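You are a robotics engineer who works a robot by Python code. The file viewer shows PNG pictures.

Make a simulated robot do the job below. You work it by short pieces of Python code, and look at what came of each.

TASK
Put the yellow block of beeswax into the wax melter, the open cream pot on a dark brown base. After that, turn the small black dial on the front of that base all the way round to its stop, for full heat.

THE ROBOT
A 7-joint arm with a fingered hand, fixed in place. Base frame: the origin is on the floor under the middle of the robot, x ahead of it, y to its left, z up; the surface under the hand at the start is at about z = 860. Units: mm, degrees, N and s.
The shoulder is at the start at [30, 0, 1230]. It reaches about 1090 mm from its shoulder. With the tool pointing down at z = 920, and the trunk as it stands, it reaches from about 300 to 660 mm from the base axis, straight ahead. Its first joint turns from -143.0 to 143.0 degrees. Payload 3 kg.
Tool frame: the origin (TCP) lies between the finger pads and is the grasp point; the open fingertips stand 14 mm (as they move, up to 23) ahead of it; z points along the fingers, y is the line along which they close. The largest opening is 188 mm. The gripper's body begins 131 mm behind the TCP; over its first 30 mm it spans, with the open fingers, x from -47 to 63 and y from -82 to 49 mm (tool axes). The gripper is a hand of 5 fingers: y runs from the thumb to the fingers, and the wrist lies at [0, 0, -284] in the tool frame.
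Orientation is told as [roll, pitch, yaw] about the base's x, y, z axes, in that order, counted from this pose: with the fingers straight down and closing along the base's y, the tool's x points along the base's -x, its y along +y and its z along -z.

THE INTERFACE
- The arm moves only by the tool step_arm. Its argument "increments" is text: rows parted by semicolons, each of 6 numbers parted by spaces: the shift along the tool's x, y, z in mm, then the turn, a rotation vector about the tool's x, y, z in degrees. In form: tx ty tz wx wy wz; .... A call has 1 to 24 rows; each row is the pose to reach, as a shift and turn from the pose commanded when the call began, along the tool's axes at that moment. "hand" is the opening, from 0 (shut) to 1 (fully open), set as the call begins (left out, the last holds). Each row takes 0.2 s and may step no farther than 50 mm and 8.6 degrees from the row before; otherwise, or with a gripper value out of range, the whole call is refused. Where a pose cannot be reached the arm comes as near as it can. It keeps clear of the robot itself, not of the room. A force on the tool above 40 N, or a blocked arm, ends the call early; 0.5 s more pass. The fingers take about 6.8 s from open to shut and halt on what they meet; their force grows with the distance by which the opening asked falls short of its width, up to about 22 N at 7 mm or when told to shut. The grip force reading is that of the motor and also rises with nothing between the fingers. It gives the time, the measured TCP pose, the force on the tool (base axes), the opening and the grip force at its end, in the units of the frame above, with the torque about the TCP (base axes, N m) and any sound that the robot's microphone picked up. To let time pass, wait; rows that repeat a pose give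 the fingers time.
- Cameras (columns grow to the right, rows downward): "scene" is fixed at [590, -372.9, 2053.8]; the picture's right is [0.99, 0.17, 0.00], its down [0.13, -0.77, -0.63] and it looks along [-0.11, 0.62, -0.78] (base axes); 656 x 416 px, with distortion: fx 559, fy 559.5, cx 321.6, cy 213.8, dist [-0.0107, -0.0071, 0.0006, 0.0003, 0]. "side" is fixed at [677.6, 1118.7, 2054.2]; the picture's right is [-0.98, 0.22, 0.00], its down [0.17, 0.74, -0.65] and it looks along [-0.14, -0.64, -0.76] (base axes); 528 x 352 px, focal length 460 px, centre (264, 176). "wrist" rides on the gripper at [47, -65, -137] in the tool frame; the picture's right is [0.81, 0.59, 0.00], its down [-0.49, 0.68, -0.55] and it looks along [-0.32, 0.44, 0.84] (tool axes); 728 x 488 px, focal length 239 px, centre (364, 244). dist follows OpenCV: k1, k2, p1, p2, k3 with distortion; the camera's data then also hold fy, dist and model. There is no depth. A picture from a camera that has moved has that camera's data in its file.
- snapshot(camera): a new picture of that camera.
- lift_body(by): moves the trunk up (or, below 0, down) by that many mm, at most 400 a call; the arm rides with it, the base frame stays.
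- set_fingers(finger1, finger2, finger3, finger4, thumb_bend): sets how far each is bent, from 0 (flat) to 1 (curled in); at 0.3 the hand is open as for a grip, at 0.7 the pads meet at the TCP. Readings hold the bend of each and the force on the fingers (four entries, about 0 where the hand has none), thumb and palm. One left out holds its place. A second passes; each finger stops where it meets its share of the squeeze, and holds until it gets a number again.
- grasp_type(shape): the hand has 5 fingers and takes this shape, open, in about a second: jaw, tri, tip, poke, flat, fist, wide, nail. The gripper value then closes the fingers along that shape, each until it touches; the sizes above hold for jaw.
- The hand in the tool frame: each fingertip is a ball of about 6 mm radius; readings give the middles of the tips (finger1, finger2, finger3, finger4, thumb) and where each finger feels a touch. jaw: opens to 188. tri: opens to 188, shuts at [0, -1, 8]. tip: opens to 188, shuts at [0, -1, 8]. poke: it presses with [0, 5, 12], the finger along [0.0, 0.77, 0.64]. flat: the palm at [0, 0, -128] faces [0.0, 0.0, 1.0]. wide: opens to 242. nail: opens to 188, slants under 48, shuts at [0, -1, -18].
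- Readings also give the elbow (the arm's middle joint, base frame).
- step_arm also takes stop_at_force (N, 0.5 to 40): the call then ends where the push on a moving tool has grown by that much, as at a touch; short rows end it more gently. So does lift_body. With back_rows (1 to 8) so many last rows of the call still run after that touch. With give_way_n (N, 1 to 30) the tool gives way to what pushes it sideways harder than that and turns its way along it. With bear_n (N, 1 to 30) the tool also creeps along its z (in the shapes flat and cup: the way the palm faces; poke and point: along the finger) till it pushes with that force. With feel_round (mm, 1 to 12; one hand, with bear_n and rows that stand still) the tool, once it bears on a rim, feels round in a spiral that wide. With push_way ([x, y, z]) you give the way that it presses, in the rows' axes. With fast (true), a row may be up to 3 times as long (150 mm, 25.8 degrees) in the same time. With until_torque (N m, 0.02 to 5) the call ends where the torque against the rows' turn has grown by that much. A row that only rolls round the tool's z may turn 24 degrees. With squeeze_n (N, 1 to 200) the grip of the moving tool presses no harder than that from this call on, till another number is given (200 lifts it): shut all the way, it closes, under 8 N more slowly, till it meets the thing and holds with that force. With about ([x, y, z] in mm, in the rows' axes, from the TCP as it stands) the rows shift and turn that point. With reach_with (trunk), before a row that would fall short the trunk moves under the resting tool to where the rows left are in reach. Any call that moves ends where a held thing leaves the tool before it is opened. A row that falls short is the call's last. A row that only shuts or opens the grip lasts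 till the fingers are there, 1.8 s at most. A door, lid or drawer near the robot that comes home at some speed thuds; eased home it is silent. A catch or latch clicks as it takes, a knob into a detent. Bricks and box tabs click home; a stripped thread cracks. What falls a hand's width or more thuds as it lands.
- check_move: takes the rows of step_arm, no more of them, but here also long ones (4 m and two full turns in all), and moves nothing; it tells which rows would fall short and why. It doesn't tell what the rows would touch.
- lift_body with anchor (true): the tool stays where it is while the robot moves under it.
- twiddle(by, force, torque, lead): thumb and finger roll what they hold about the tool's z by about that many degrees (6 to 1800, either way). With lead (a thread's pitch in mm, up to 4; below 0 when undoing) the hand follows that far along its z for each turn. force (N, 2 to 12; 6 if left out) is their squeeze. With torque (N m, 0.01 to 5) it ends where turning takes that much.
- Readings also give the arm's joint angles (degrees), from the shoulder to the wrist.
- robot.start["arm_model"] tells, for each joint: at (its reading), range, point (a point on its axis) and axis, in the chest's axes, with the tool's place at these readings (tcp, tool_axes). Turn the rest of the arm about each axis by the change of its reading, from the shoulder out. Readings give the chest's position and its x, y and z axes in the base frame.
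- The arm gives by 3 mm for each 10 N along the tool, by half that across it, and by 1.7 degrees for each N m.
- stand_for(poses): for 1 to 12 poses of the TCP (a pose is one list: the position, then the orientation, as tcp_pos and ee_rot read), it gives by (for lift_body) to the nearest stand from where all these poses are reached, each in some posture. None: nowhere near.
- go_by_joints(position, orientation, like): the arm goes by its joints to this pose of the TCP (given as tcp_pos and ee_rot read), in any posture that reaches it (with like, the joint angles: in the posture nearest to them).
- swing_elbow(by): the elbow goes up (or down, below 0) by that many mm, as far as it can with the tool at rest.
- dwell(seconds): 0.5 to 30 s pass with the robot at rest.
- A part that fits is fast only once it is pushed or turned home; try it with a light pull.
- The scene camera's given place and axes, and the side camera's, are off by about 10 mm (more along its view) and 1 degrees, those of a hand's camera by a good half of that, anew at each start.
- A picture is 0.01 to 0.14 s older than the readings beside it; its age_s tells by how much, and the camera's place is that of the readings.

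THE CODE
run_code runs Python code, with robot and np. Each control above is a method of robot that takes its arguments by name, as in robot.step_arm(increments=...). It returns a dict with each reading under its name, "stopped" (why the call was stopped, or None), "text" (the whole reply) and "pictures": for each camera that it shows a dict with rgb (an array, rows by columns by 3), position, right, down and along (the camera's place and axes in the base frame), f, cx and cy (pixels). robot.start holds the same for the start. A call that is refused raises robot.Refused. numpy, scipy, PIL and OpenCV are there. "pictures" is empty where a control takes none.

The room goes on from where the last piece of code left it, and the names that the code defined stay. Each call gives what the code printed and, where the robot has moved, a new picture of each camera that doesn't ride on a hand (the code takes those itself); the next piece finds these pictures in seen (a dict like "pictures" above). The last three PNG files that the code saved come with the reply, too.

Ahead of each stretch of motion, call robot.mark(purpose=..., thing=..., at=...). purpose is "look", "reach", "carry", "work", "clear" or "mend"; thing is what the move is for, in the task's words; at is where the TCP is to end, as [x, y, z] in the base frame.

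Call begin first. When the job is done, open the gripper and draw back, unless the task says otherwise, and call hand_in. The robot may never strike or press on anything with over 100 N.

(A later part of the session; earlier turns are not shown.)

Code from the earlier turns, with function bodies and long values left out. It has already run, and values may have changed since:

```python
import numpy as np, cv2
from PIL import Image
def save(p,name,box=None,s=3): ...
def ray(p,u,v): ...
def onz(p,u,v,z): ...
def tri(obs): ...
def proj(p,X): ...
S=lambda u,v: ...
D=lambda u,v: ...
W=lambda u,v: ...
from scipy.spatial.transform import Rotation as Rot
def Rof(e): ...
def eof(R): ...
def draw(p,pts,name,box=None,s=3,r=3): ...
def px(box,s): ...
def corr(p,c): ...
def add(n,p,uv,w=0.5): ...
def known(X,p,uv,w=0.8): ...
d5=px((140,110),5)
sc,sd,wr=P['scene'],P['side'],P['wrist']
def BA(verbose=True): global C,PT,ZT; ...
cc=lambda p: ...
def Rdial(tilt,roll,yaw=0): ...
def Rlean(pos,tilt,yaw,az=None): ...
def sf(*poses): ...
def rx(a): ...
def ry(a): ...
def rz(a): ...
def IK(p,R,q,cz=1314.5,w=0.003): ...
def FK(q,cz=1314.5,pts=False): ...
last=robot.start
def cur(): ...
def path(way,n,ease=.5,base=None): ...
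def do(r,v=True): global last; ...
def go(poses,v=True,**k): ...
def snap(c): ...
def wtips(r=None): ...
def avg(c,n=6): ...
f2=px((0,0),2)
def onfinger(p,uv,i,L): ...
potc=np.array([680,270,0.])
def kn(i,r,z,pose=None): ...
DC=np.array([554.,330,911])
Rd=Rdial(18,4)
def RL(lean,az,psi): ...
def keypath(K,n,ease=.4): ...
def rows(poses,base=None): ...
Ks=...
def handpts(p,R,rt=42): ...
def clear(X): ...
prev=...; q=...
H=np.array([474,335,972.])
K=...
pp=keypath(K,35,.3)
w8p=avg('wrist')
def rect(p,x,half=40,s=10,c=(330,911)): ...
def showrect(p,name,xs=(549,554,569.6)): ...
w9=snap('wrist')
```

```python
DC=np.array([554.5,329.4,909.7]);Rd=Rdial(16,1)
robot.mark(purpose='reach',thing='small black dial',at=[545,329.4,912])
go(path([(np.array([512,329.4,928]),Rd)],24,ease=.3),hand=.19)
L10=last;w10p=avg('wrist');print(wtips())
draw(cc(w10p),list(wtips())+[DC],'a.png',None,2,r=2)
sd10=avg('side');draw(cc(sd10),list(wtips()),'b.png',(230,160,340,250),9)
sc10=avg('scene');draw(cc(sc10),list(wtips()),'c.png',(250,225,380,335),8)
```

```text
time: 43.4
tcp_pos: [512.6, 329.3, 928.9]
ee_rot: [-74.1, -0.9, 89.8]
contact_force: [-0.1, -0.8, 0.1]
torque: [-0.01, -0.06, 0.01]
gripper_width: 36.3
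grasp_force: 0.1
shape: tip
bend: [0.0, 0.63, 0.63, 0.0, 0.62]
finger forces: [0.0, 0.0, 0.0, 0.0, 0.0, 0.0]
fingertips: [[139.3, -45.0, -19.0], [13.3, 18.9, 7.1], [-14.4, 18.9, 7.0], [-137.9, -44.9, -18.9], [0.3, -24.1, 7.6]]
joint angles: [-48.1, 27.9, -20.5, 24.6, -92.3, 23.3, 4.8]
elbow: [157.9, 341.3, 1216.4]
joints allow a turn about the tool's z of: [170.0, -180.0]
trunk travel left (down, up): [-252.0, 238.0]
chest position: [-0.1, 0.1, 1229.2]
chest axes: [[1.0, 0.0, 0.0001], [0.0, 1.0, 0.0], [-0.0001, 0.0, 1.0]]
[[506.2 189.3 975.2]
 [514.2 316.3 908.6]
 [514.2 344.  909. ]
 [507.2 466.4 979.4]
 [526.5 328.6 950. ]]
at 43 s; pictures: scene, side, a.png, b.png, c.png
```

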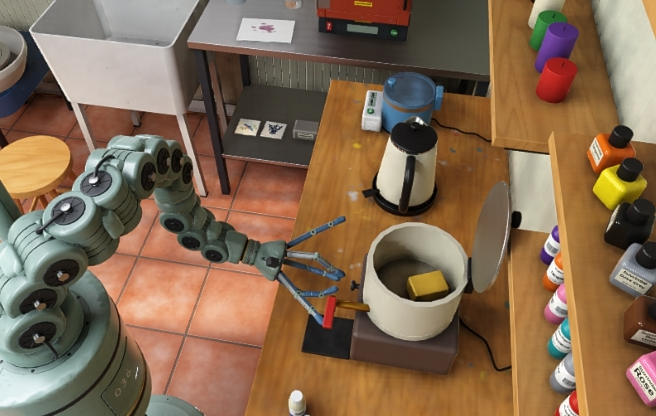

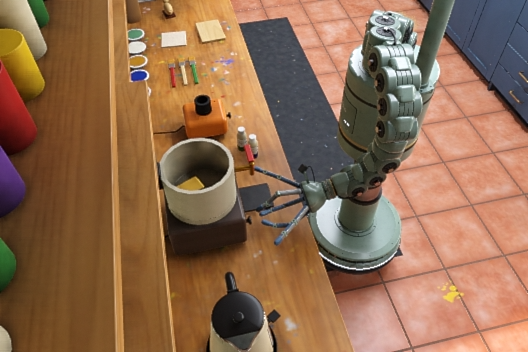

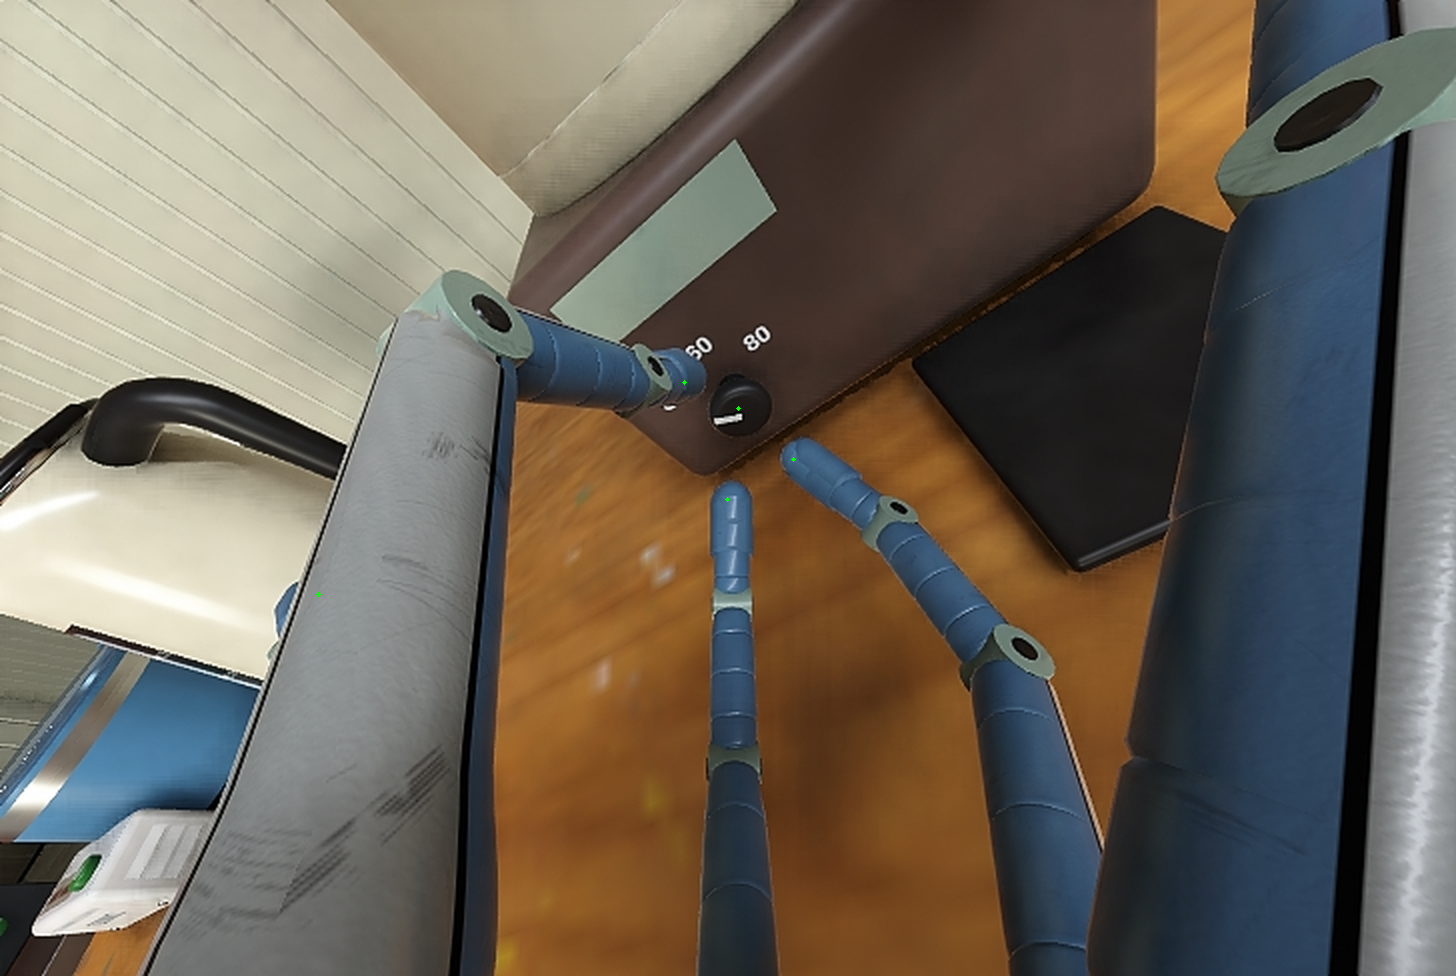

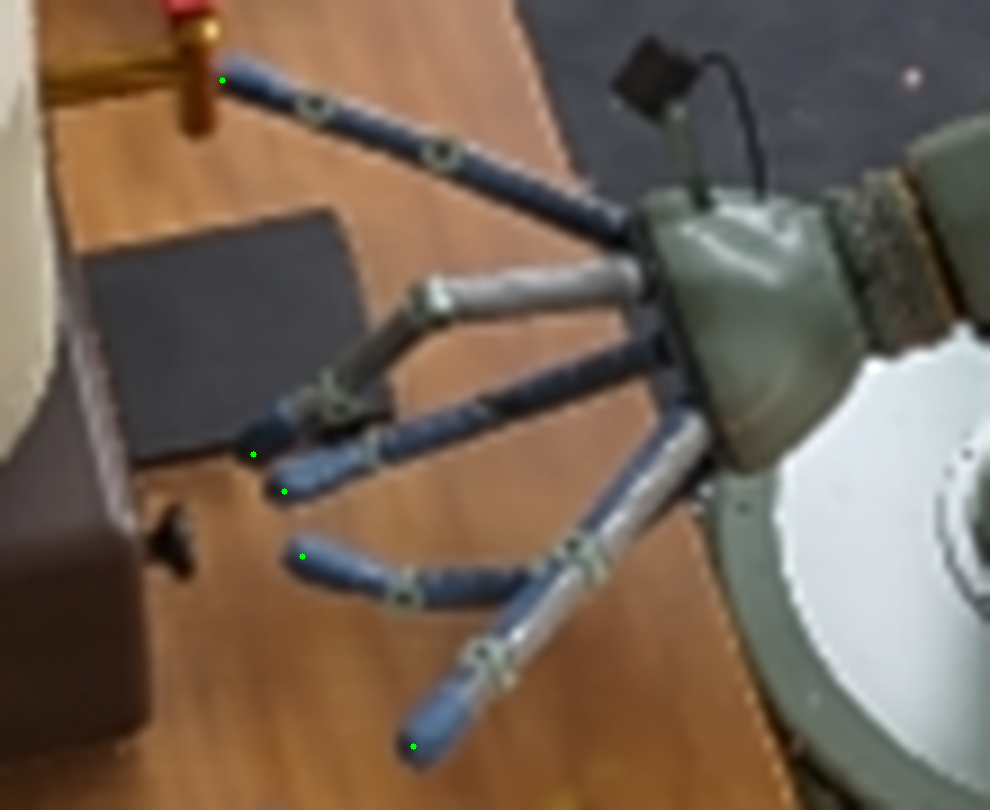

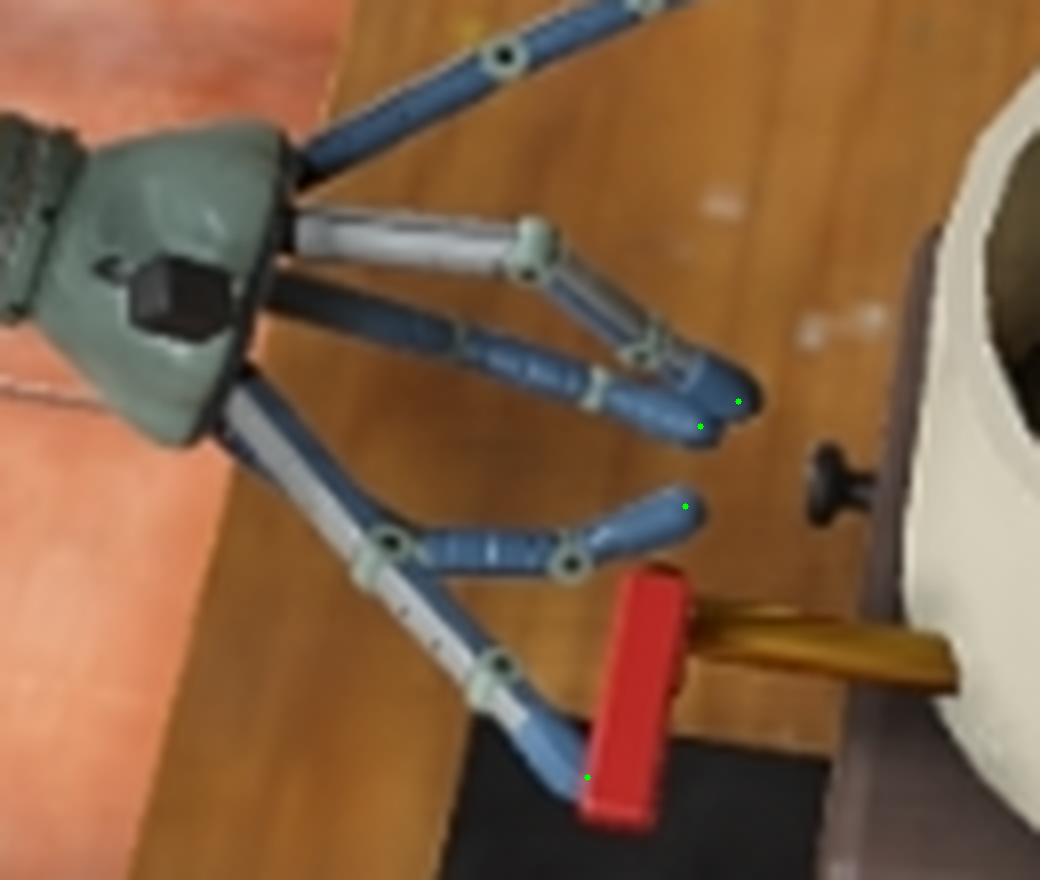

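```python
c12=px((345,155),12)
for n,uv in [('Lw',(230,518)),('Lm',(334,292)),('Lh',(606,224))]: add(n,w8p,c12(*uv),.4)
add('dial',w8p,c12(542,560));add('d3',w8p,f2(806,249));add('d4',w8p,f2(777,204));add('m3',w8p,f2(917,358))
add('dial',w10p,f2(741,406));add('d3',w10p,f2(777,210));add('d4',w10p,f2(736,139));add('d2',w10p,f2(550,308));add('Lh',w10p,f2(757,338));add('m3',w10p,f2(912,364))
add('t1',w10p,f2(663,573),1);add('t2',w10p,f2(651,555),1);add('t3',w10p,f2(602,677),1)
s=BA(False);print(C,ZT,{k:PT[k] for k in ('dial','Lw','Lm','Lh','m3')})
print('thumb',[onfinger(w10p,f2(*uv),4,L10) for uv in [(452,330),(641,380)]],'f2',[onfinger(w10p,f2(*uv),1,L10) for uv in [(1007,662),(889,522)]])
showrect(w10p,'a.png')
for t in (12,14,16,18):
    R=Rdial(t,0);p=DC-8.5*R[:,2]
    print(t,p,[kn(i,r,z,(p,R)) for i,r,z in [(1,66,-64),(1,18,8.5),(4,18,8.5),(0,122,-42)]])
```

```text
[[ 4.4  1.1  5.8 -0.1  0.2 -0.4]
 [-1.  -2.   8.4 -0.5 -0.3  0.4]
 [-2.   4.2  6.4 -0.5  0.5 -0.1]] 860.7905039604542 {'dial': array([554.1, 329. , 910.1]), 'Lw': array([569.5, 349.8, 922.2]), 'Lm': array([569.1, 329.7, 933.7]), 'Lh': array([569.3, 309.4, 922.1]), 'm3': array([570.5, 262.6, 863.8])}
thumb [(np.float64(68.4), np.float64(-66.3)), (np.float64(38.5), np.float64(-21.4))] f2 [(np.float64(67.0), np.float64(-64.8)), (np.float64(51.2), np.float64(-17.7))]
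12 [546.2 329.4 911.5] [array([472.5, 290.6, 872.5]), array([551.5, 318.8, 895.5]), array([558.2, 329.4, 927.3]), array([512.9, 213.4, 957.1])]
14 [546.3 329.4 911.8] [array([471.2, 290.6, 875.4]), array([551. , 318.8, 895.6]), array([558.9, 329.4, 927.2]), array([514.6, 213.4, 958.5])]
16 [546.3 329.4 912. ] [array([470.1, 290.6, 878.4]), array([550.5, 318.8, 895.7]), array([559.5, 329.4, 927. ]), array([516.3, 213.4, 959.9])]
18 [546.4 329.4 912.3] [array([469. , 290.6, 881.3]), array([550. , 318.8, 895.9]), array([560.1, 329.4, 926.8]), array([518.1, 213.4, 961.2])]
at 43 s; pictures: a.png
```

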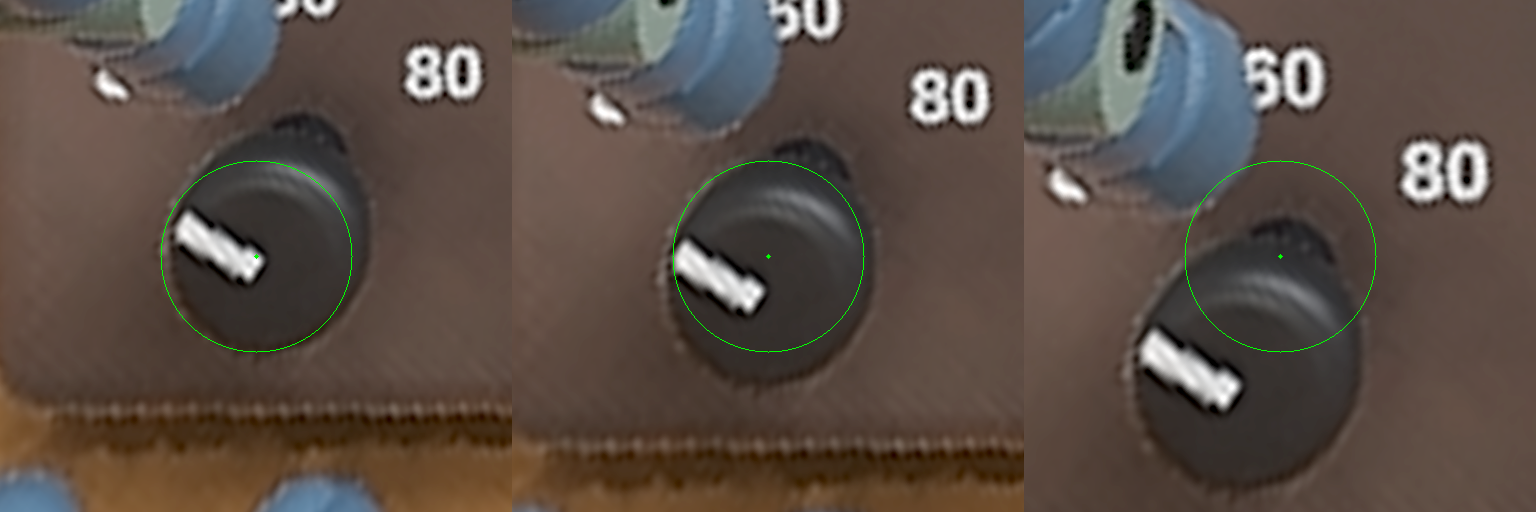

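```python
DC=np.array([554.3,329.4,910.1]);Rd=Rdial(15,0)
GD=DC-7.5*Rd[:,2]
robot.mark(purpose='reach',thing='small black dial',at=[float(v) for v in GD])
go(path([(GD+[-13,0,2.5],Rd),(GD,Rd)],8,ease=.3),stop_at_force=3)
print(GD,wtips())
w11=avg('wrist');draw(cc(w11),list(wtips())+[DC],'a.png',(280,130,460,290),6,r=2)
sd11=avg('side');draw(cc(sd11),list(wtips()),'b.png',(230,160,340,250),9)
sc11=avg('scene');draw(cc(sc11),list(wtips()),'c.png',(310,255,380,315),13)
```

```text
time: 45.4
tcp_pos: [548.5, 329.6, 911.3]
ee_rot: [-75.1, -0.2, 89.9]
contact_force: [0.2, -0.3, 0.1]
torque: [0.01, 0.0, 0.03]
gripper_width: 36.3
grasp_force: 0.0
shape: tip
bend: [0.0, 0.63, 0.63, 0.0, 0.62]
finger forces: [0.0, 0.0, 0.0, 0.0, 0.1, 0.0]
fingertips: [[139.3, -45.0, -19.0], [13.3, 18.9, 7.1], [-14.4, 18.9, 7.0], [-137.9, -44.9, -18.9], [0.3, -24.1, 7.6]]
joint angles: [-41.6, 29.6, -19.2, 22.6, -99.7, 24.7, -0.2]
elbow: [203.7, 329.6, 1196.7]
joints allow a turn about the tool's z of: [180.0, -170.0]
trunk travel left (down, up): [-252.0, 238.0]
chest position: [0.1, 0.1, 1229.2]
chest axes: [[1.0, 0.0, -0.0001], [0.0, 1.0, 0.0], [0.0001, 0.0, 1.0]]
[547.1 329.4 912. ] [[541.5 190.1 959.2]
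 [550.5 316.4 891.2]
 [550.4 344.1 891.3]
 [542.  467.3 960. ]
 [562.  329.2 932.6]]
at 45 s; pictures: scene, side, a.png, b.png, c.png
```

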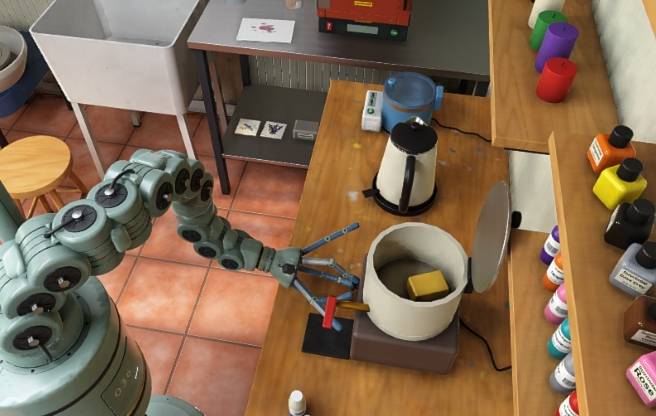

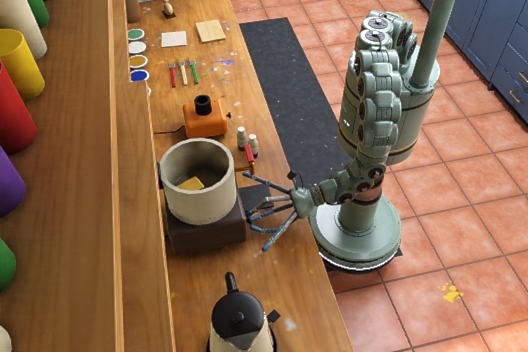

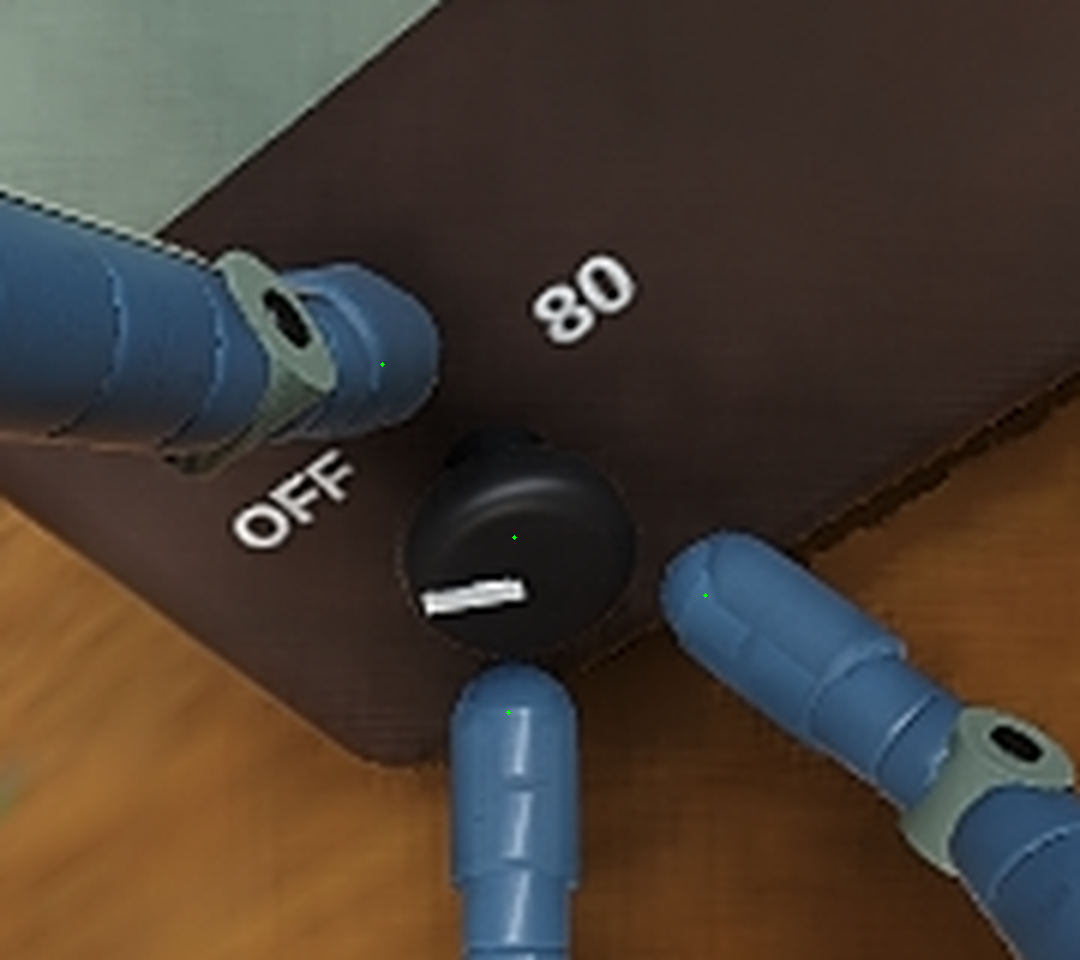

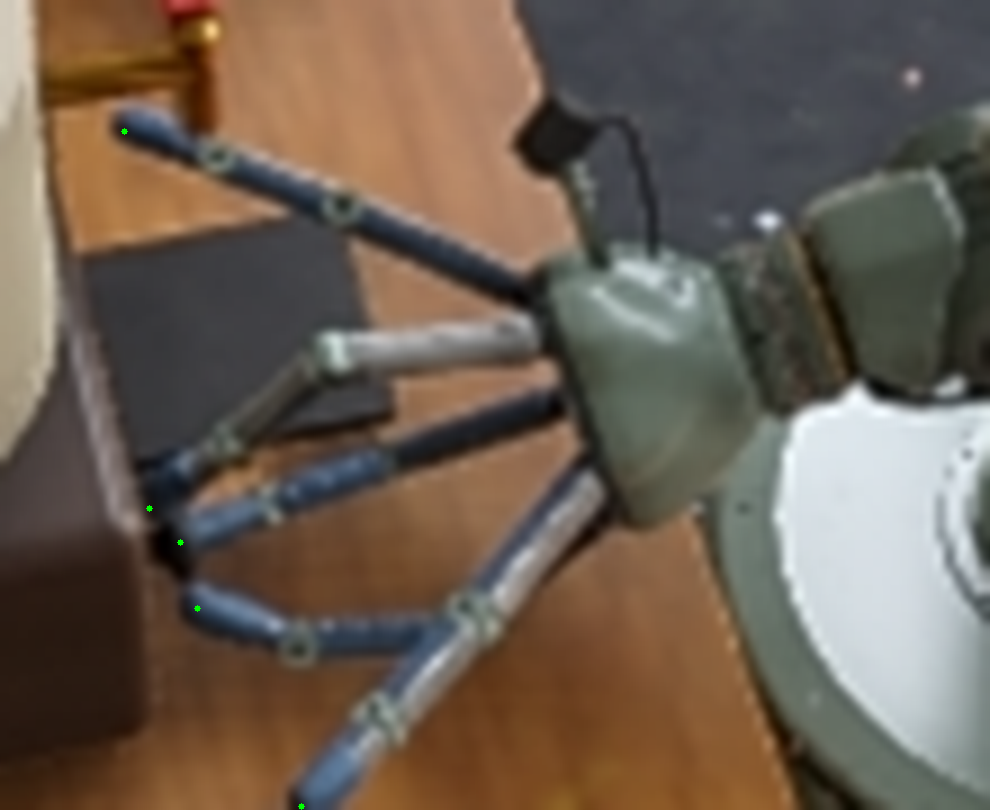

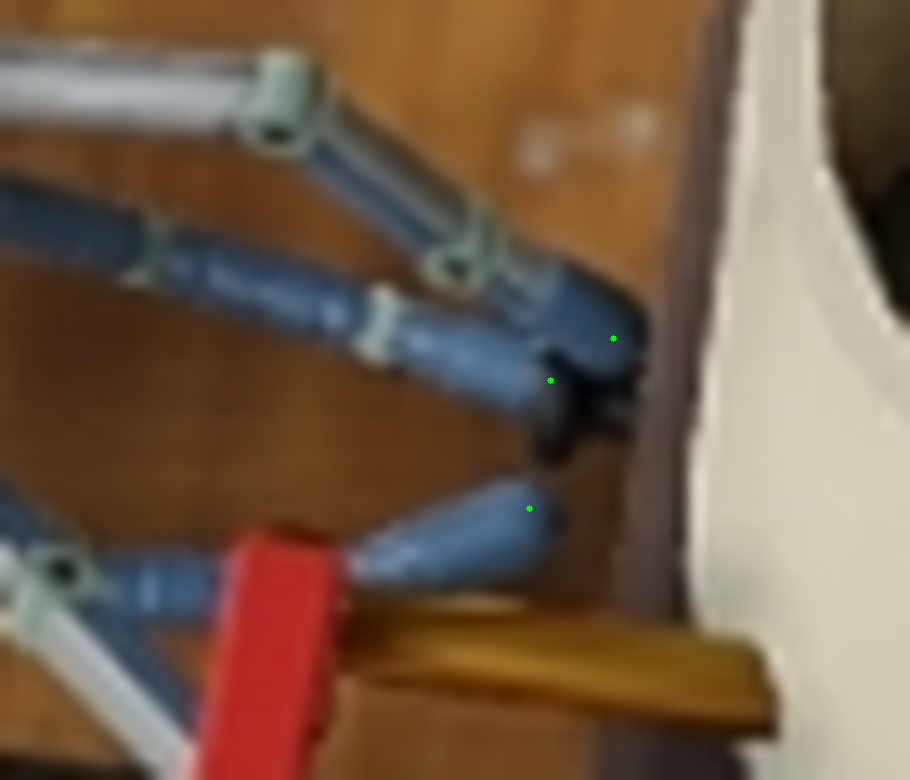

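```python
robot.mark(purpose='work',thing='small black dial',at=[float(v) for v in cur()[0]])
do(robot.twiddle(by=10,force=6))
print(wtips())
w12=avg('wrist');draw(cc(w12),list(wtips())+[DC],'a.png',(240,60,480,300),4,r=2);showrect(w12,'b.png',(549,569.6))
```

```text
time: 50.1
tcp_pos: [548.2, 329.9, 911.0]
ee_rot: [-75.0, -9.6, 87.5]
contact_force: [0.7, -0.2, -0.2]
mean force: [-0.1, -0.03, -0.07]
torque: [-0.02, 0.01, 0.02]
gripper_width: 28.3
grasp_force: 0.0
shape: tip
bend: [0.0, 0.64, 0.64, 0.0, 0.64]
finger forces: [0.0, 0.0, 0.0, 0.1, 0.1, 0.1]
fingertips: [[135.3, -44.2, -15.7], [13.6, 17.4, 8.5], [-11.8, 17.3, 8.4], [-138.6, -45.2, -17.6], [-0.8, -20.9, 8.5]]
joint angles: [-39.5, 29.7, -20.9, 22.5, -98.6, 24.8, 9.0]
elbow: [197.9, 323.7, 1193.7]
trunk travel left (down, up): [-252.0, 238.0]
chest position: [0.0, 0.1, 1229.2]
chest axes: [[1.0, 0.0, 0.0], [0.0, 1.0, 0.0], [0.0, 0.0, 1.0]]
fingers rolled: 10.0
strokes: 1
[[538.3 189.  934.5]
 [551.5 319.5 890. ]
 [552.5 344.5 894.3]
 [548.5 458.6 981.7]
 [561.7 327.1 928.9]]
at 50 s; pictures: scene, side, a.png, b.png
```

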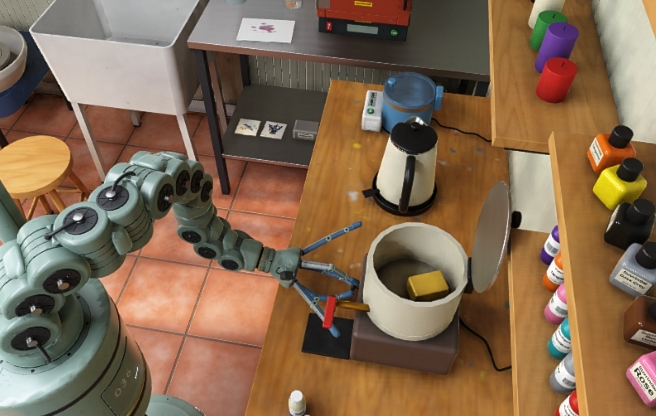

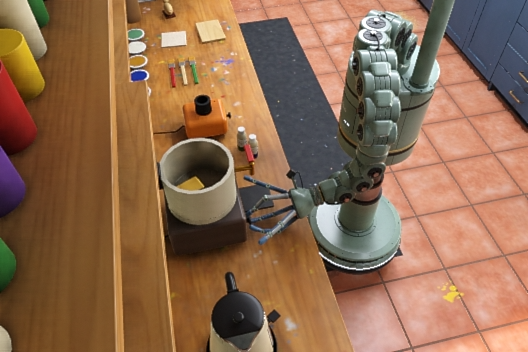

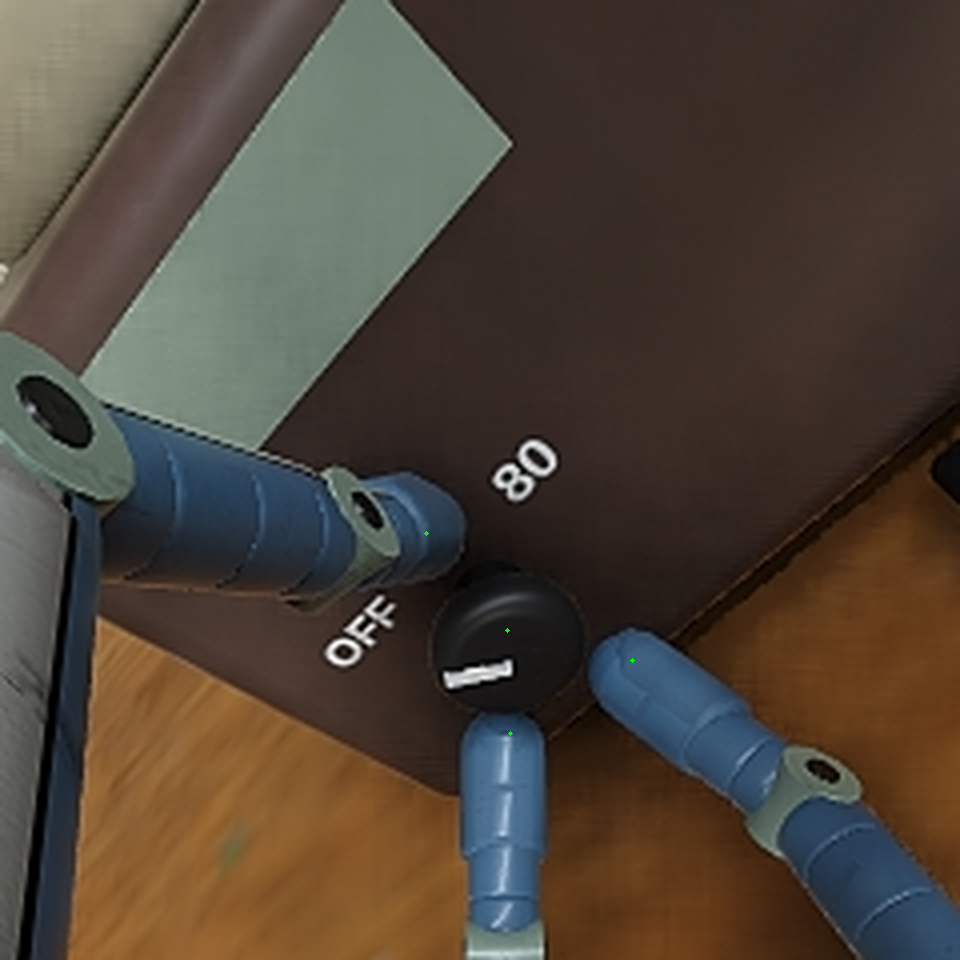

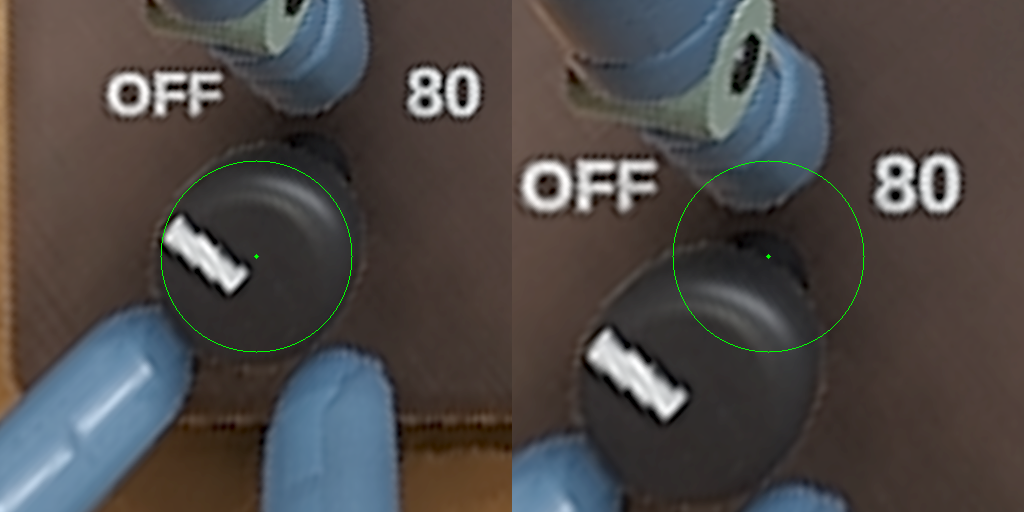

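```python
DC=np.array([554.3,329.7,910.0]);Rd=Rdial(18.5,8)
GD=DC-8*Rd[:,2]
robot.mark(purpose='reach',thing='small black dial',at=[float(v) for v in GD])
go(path([(GD,Rd)],3,ease=.3),v=False,squeeze_n=8);print(GD,last['tcp_pos'],last['contact_force'],last['finger forces'],last['gripper_width'])
do(robot.set_fingers(finger1=.635,finger4=.635))
print(wtips())
w13=avg('wrist');draw(cc(w13),list(wtips())+[DC],'a.png',(240,60,480,300),4,r=2)
```

```text
[546.7 329.7 912.5] [548.2, 330.2, 915.7] [0.2, 0.2, -0.2] [0.1, 0.1, 0.0, 0.0, 0.0, 0.0] 28.3
time: 52.3
tcp_pos: [548.1, 329.8, 915.2]
ee_rot: [-71.3, -7.6, 87.2]
contact_force: [0.1, -0.5, -0.1]
mean force: [-0.1, -0.11, 0.01]
torque: [-0.02, 0.04, -0.01]
gripper_width: 103.4
grasp_force: 0.0
shape: fingers
bend: [0.15, 0.64, 0.64, 0.14, 0.64]
finger forces: [0.1, 0.0, 0.0, 0.0, 0.0, 0.0]
fingertips: [[116.3, -37.4, -2.0], [13.6, 17.4, 8.5], [-11.8, 17.3, 8.4], [-117.8, -38.2, -1.9], [-0.8, -20.9, 8.5]]
joint angles: [-40.5, 28.3, -20.8, 23.2, -97.6, 22.7, 7.4]
elbow: [199.0, 328.0, 1216.8]
trunk travel left (down, up): [-252.0, 238.0]
chest position: [0.0, 0.1, 1229.2]
chest axes: [[1.0, 0.0, 0.0], [0.0, 1.0, 0.0], [0.0, 0.0, 1.0]]
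[[552.3 209.4 935.6]
 [550.  318.8 894.4]
 [551.2 343.9 897.8]
 [564.  441.1 967.2]
 [562.8 327.6 932.2]]
at 52 s; pictures: scene, side, a.png
```

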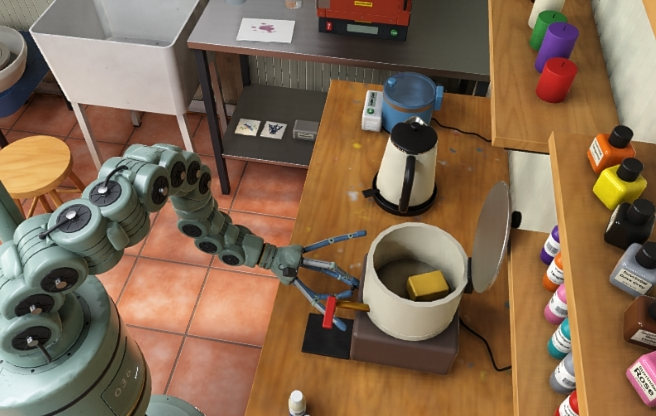

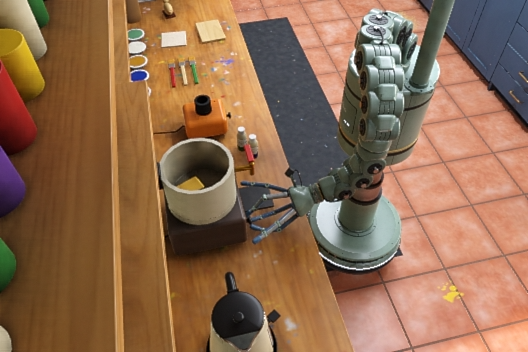

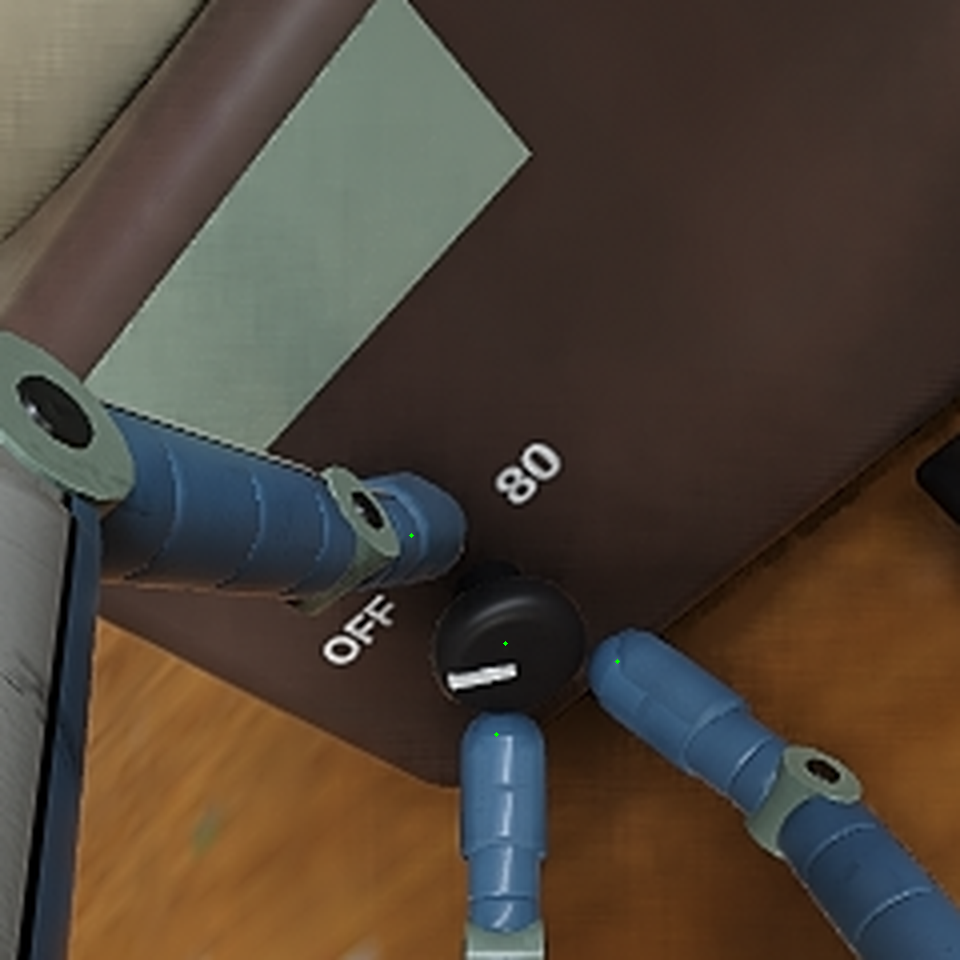

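```python
r=robot.snapshot(camera='wrist');print(r['text'])
if r.get('bend',[0])[0]<.6:
    do(robot.dwell(seconds=max(.5,(.635-r.get('bend',[.15])[0])/.15)))
else: do(r,False)
print(wtips())
w13=avg('wrist');draw(cc(w13),list(wtips())+[DC],'a.png',(240,60,480,300),4,r=2)
```

```text
taken
time: 55.5
tcp_pos: [546.0, 328.8, 914.0]
ee_rot: [-71.5, -7.7, 86.9]
contact_force: [-2.6, 0.8, 0.8]
mean force: [-1.21, -0.27, 0.25]
torque: [0.0, -0.07, -0.23]
gripper_width: 62.7
grasp_force: 2.4
shape: fingers
bend: [0.38, 0.64, 0.64, 0.45, 0.64]
finger forces: [3.0, 0.0, 0.0, 1.9, 0.1, 0.1]
fingertips: [[76.4, -25.6, 14.5], [13.6, 17.4, 8.5], [-11.8, 17.3, 8.4], [-58.8, -19.1, 19.2], [-0.8, -20.9, 8.5]]
touch: [[81.3, -29.7, 20.0], -, -, [-54.0, -19.6, 18.5], -]
joint angles: [-40.9, 28.3, -20.6, 23.1, -97.1, 22.7, 7.1]
elbow: [192.5, 327.3, 1213.6]
trunk travel left (down, up): [-252.0, 238.0]
chest position: [-0.2, 0.1, 1229.2]
chest axes: [[1.0, 0.0, 0.0002], [0.0, 1.0, 0.0], [-0.0002, 0.0, 1.0]]
[[563.6 249.4 923.3]
 [547.9 317.8 893.2]
 [549.2 342.9 896.7]
 [573.3 384.1 933.8]
 [560.6 326.5 931.1]]
at 56 s; pictures: scene, side, a.png
```

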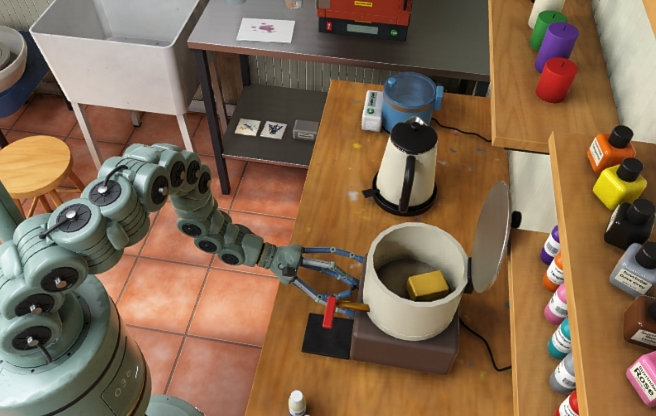

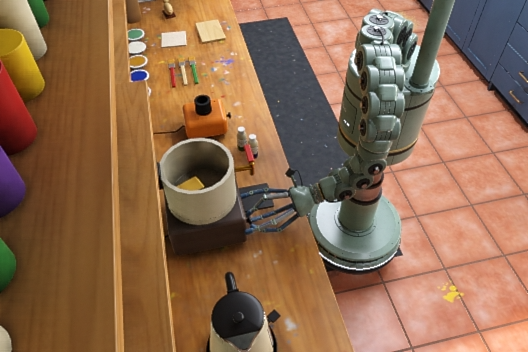

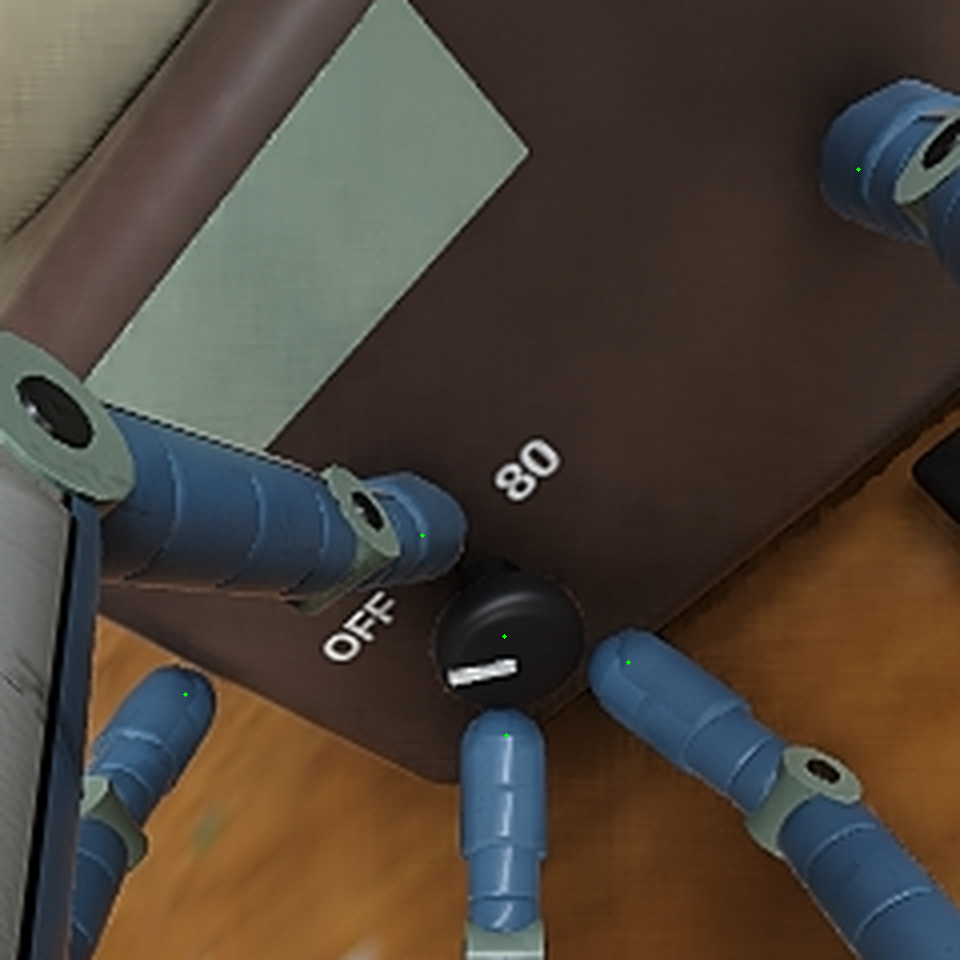

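```python
p,R=cur()
robot.mark(purpose='mend',thing='small black dial',at=[float(v) for v in p-15*R[:,2]])
do(robot.step_arm(increments='0 0 -5 0 0 0; 0 0 -11 0 0 0; 0 0 -15 0 0 0'))
if min(last['bend'])<.61:
    do(robot.set_fingers(finger1=.635,finger4=.635))
print(wtips())
w13=avg('wrist');draw(cc(w13),list(wtips())+[DC],'a.png',(240,60,480,300),4,r=2)
```

```text
time: 56.3
tcp_pos: [535.3, 329.2, 918.9]
ee_rot: [-71.4, -7.8, 87.3]
contact_force: [-0.1, 0.2, 0.9]
torque: [0.02, -0.01, -0.04]
gripper_width: 57.7
grasp_force: 0.0
shape: fingers
bend: [0.4, 0.64, 0.64, 0.47, 0.64]
finger forces: [0.0, 0.1, 0.1, 0.1, 0.1, 0.0]
fingertips: [[71.7, -23.3, 16.2], [13.6, 17.4, 8.5], [-11.8, 17.3, 8.4], [-55.4, -17.9, 19.0], [-0.8, -20.9, 8.5]]
joint angles: [-42.3, 27.9, -21.4, 23.7, -95.2, 22.4, 8.8]
elbow: [182.0, 335.7, 1221.2]
joints allow a turn about the tool's z of: [170.0, -180.0]
trunk travel left (down, up): [-252.0, 238.0]
chest position: [0.0, 0.1, 1229.2]
chest axes: [[1.0, -0.0001, 0.0], [0.0001, 1.0, 0.0], [0.0, 0.0, 1.0]]
stopped in row 3: the held thing left the tool; the commanded pose is now the measured one
time: 57.5
tcp_pos: [535.2, 329.2, 918.9]
ee_rot: [-71.4, -7.7, 87.2]
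contact_force: [0.7, 0.0, -0.3]
mean force: [-0.13, -0.27, -0.06]
torque: [-0.01, -0.01, 0.02]
gripper_width: 38.3
grasp_force: 0.1
shape: fingers
bend: [0.48, 0.64, 0.64, 0.51, 0.64]
finger forces: [0.1, 0.0, 0.0, 0.1, 0.1, 0.0]
fingertips: [[52.2, -16.8, 17.5], [13.6, 17.4, 8.5], [-11.8, 17.3, 8.4], [-45.3, -14.6, 18.0], [-0.8, -20.9, 8.5]]
joint angles: [-42.3, 27.9, -21.4, 23.7, -95.1, 22.4, 8.6]
elbow: [182.3, 332.8, 1216.6]
trunk travel left (down, up): [-252.0, 238.0]
chest position: [0.0, 0.1, 1229.2]
chest axes: [[1.0, 0.0, 0.0], [0.0, 1.0, 0.0], [0.0, 0.0, 1.0]]
[[554.5 275.1 922.2]
 [537.2 318.2 898. ]
 [538.3 343.3 901.6]
 [559.  371.9 933. ]
 [549.8 327.  936. ]]
at 58 s; pictures: scene, side, a.png
```

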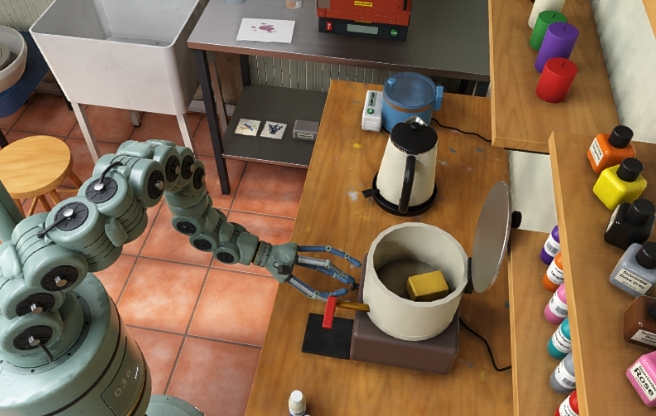

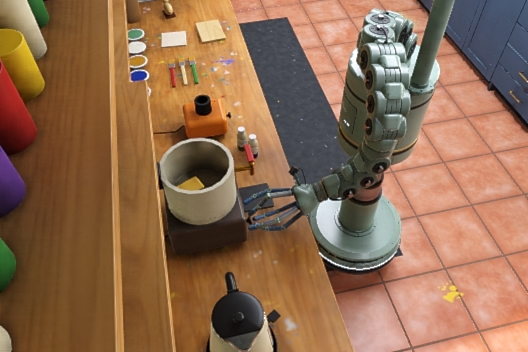

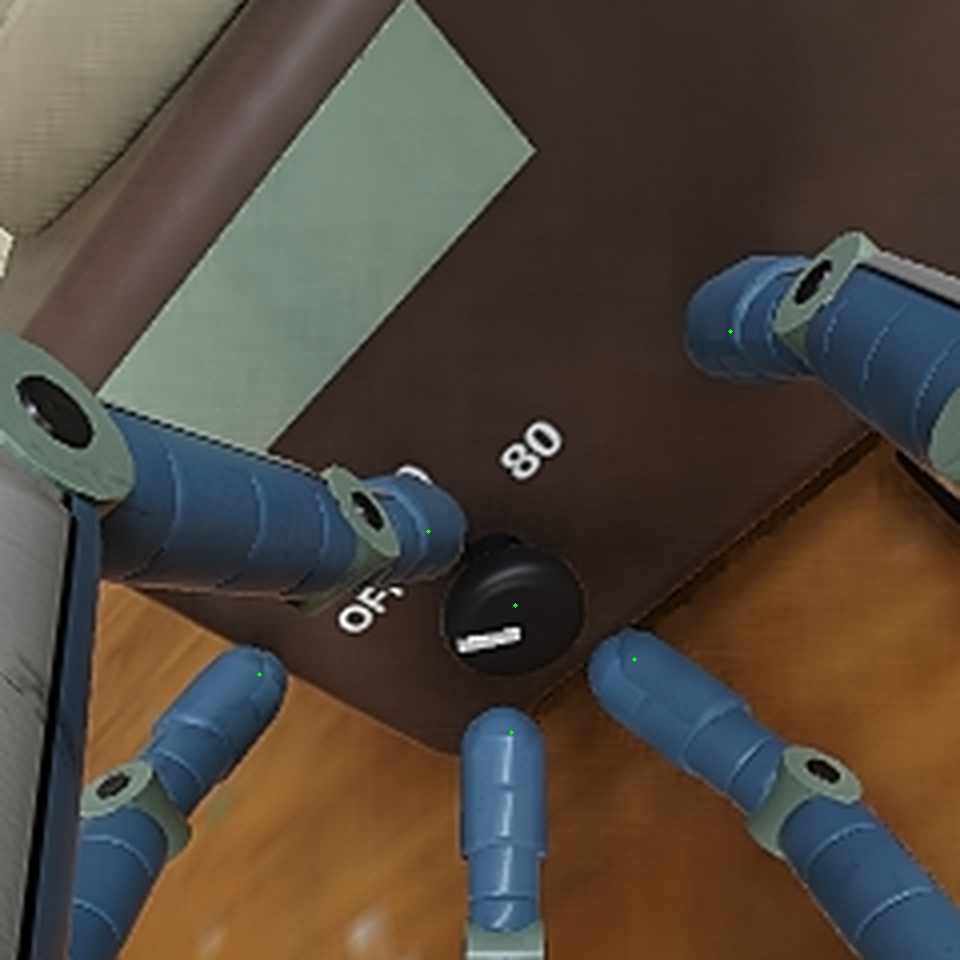

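```python
for k in range(4):
    do(robot.dwell(seconds=1.2),False);print(last['time'],last['bend'],last['fingertips'],last['finger forces'])
    if min(last['bend'])>=.625: break
print(wtips())
w13=avg('wrist');draw(cc(w13),list(wtips())+[DC],'a.png',(240,60,480,300),4,r=2)
```

```text
58.7 [0.55, 0.64, 0.64, 0.56, 0.64] [[36.6, -11.1, 15.6], [13.6, 17.4, 8.5], [-11.8, 17.3, 8.4], [-33.7, -11.5, 14.2], [-0.8, -20.9, 8.5]] [0.0, 0.0, 0.0, 0.0, 0.0, 0.0]
59.9 [0.6, 0.64, 0.64, 0.61, 0.64] [[28.3, -9.0, 11.4], [13.6, 17.4, 8.5], [-11.8, 17.3, 8.4], [-25.8, -7.0, 10.5], [-0.8, -20.9, 8.5]] [0.1, 0.0, 0.0, 0.0, 0.1, 0.1]
61.1 [0.63, 0.64, 0.64, 0.63, 0.64] [[21.5, -6.5, 8.0], [13.6, 17.4, 8.5], [-11.8, 17.3, 8.4], [-21.0, -7.1, 7.9], [-0.8, -20.9, 8.5]] [0.0, 0.0, 0.1, 0.0, 0.1, 0.0]
[[543.8 307.1 919.6]
 [537.2 318.3 898. ]
 [538.3 343.4 901.6]
 [545.9 349.  925.9]
 [549.8 327.1 936. ]]
at 61 s; pictures: scene, side, a.png
```

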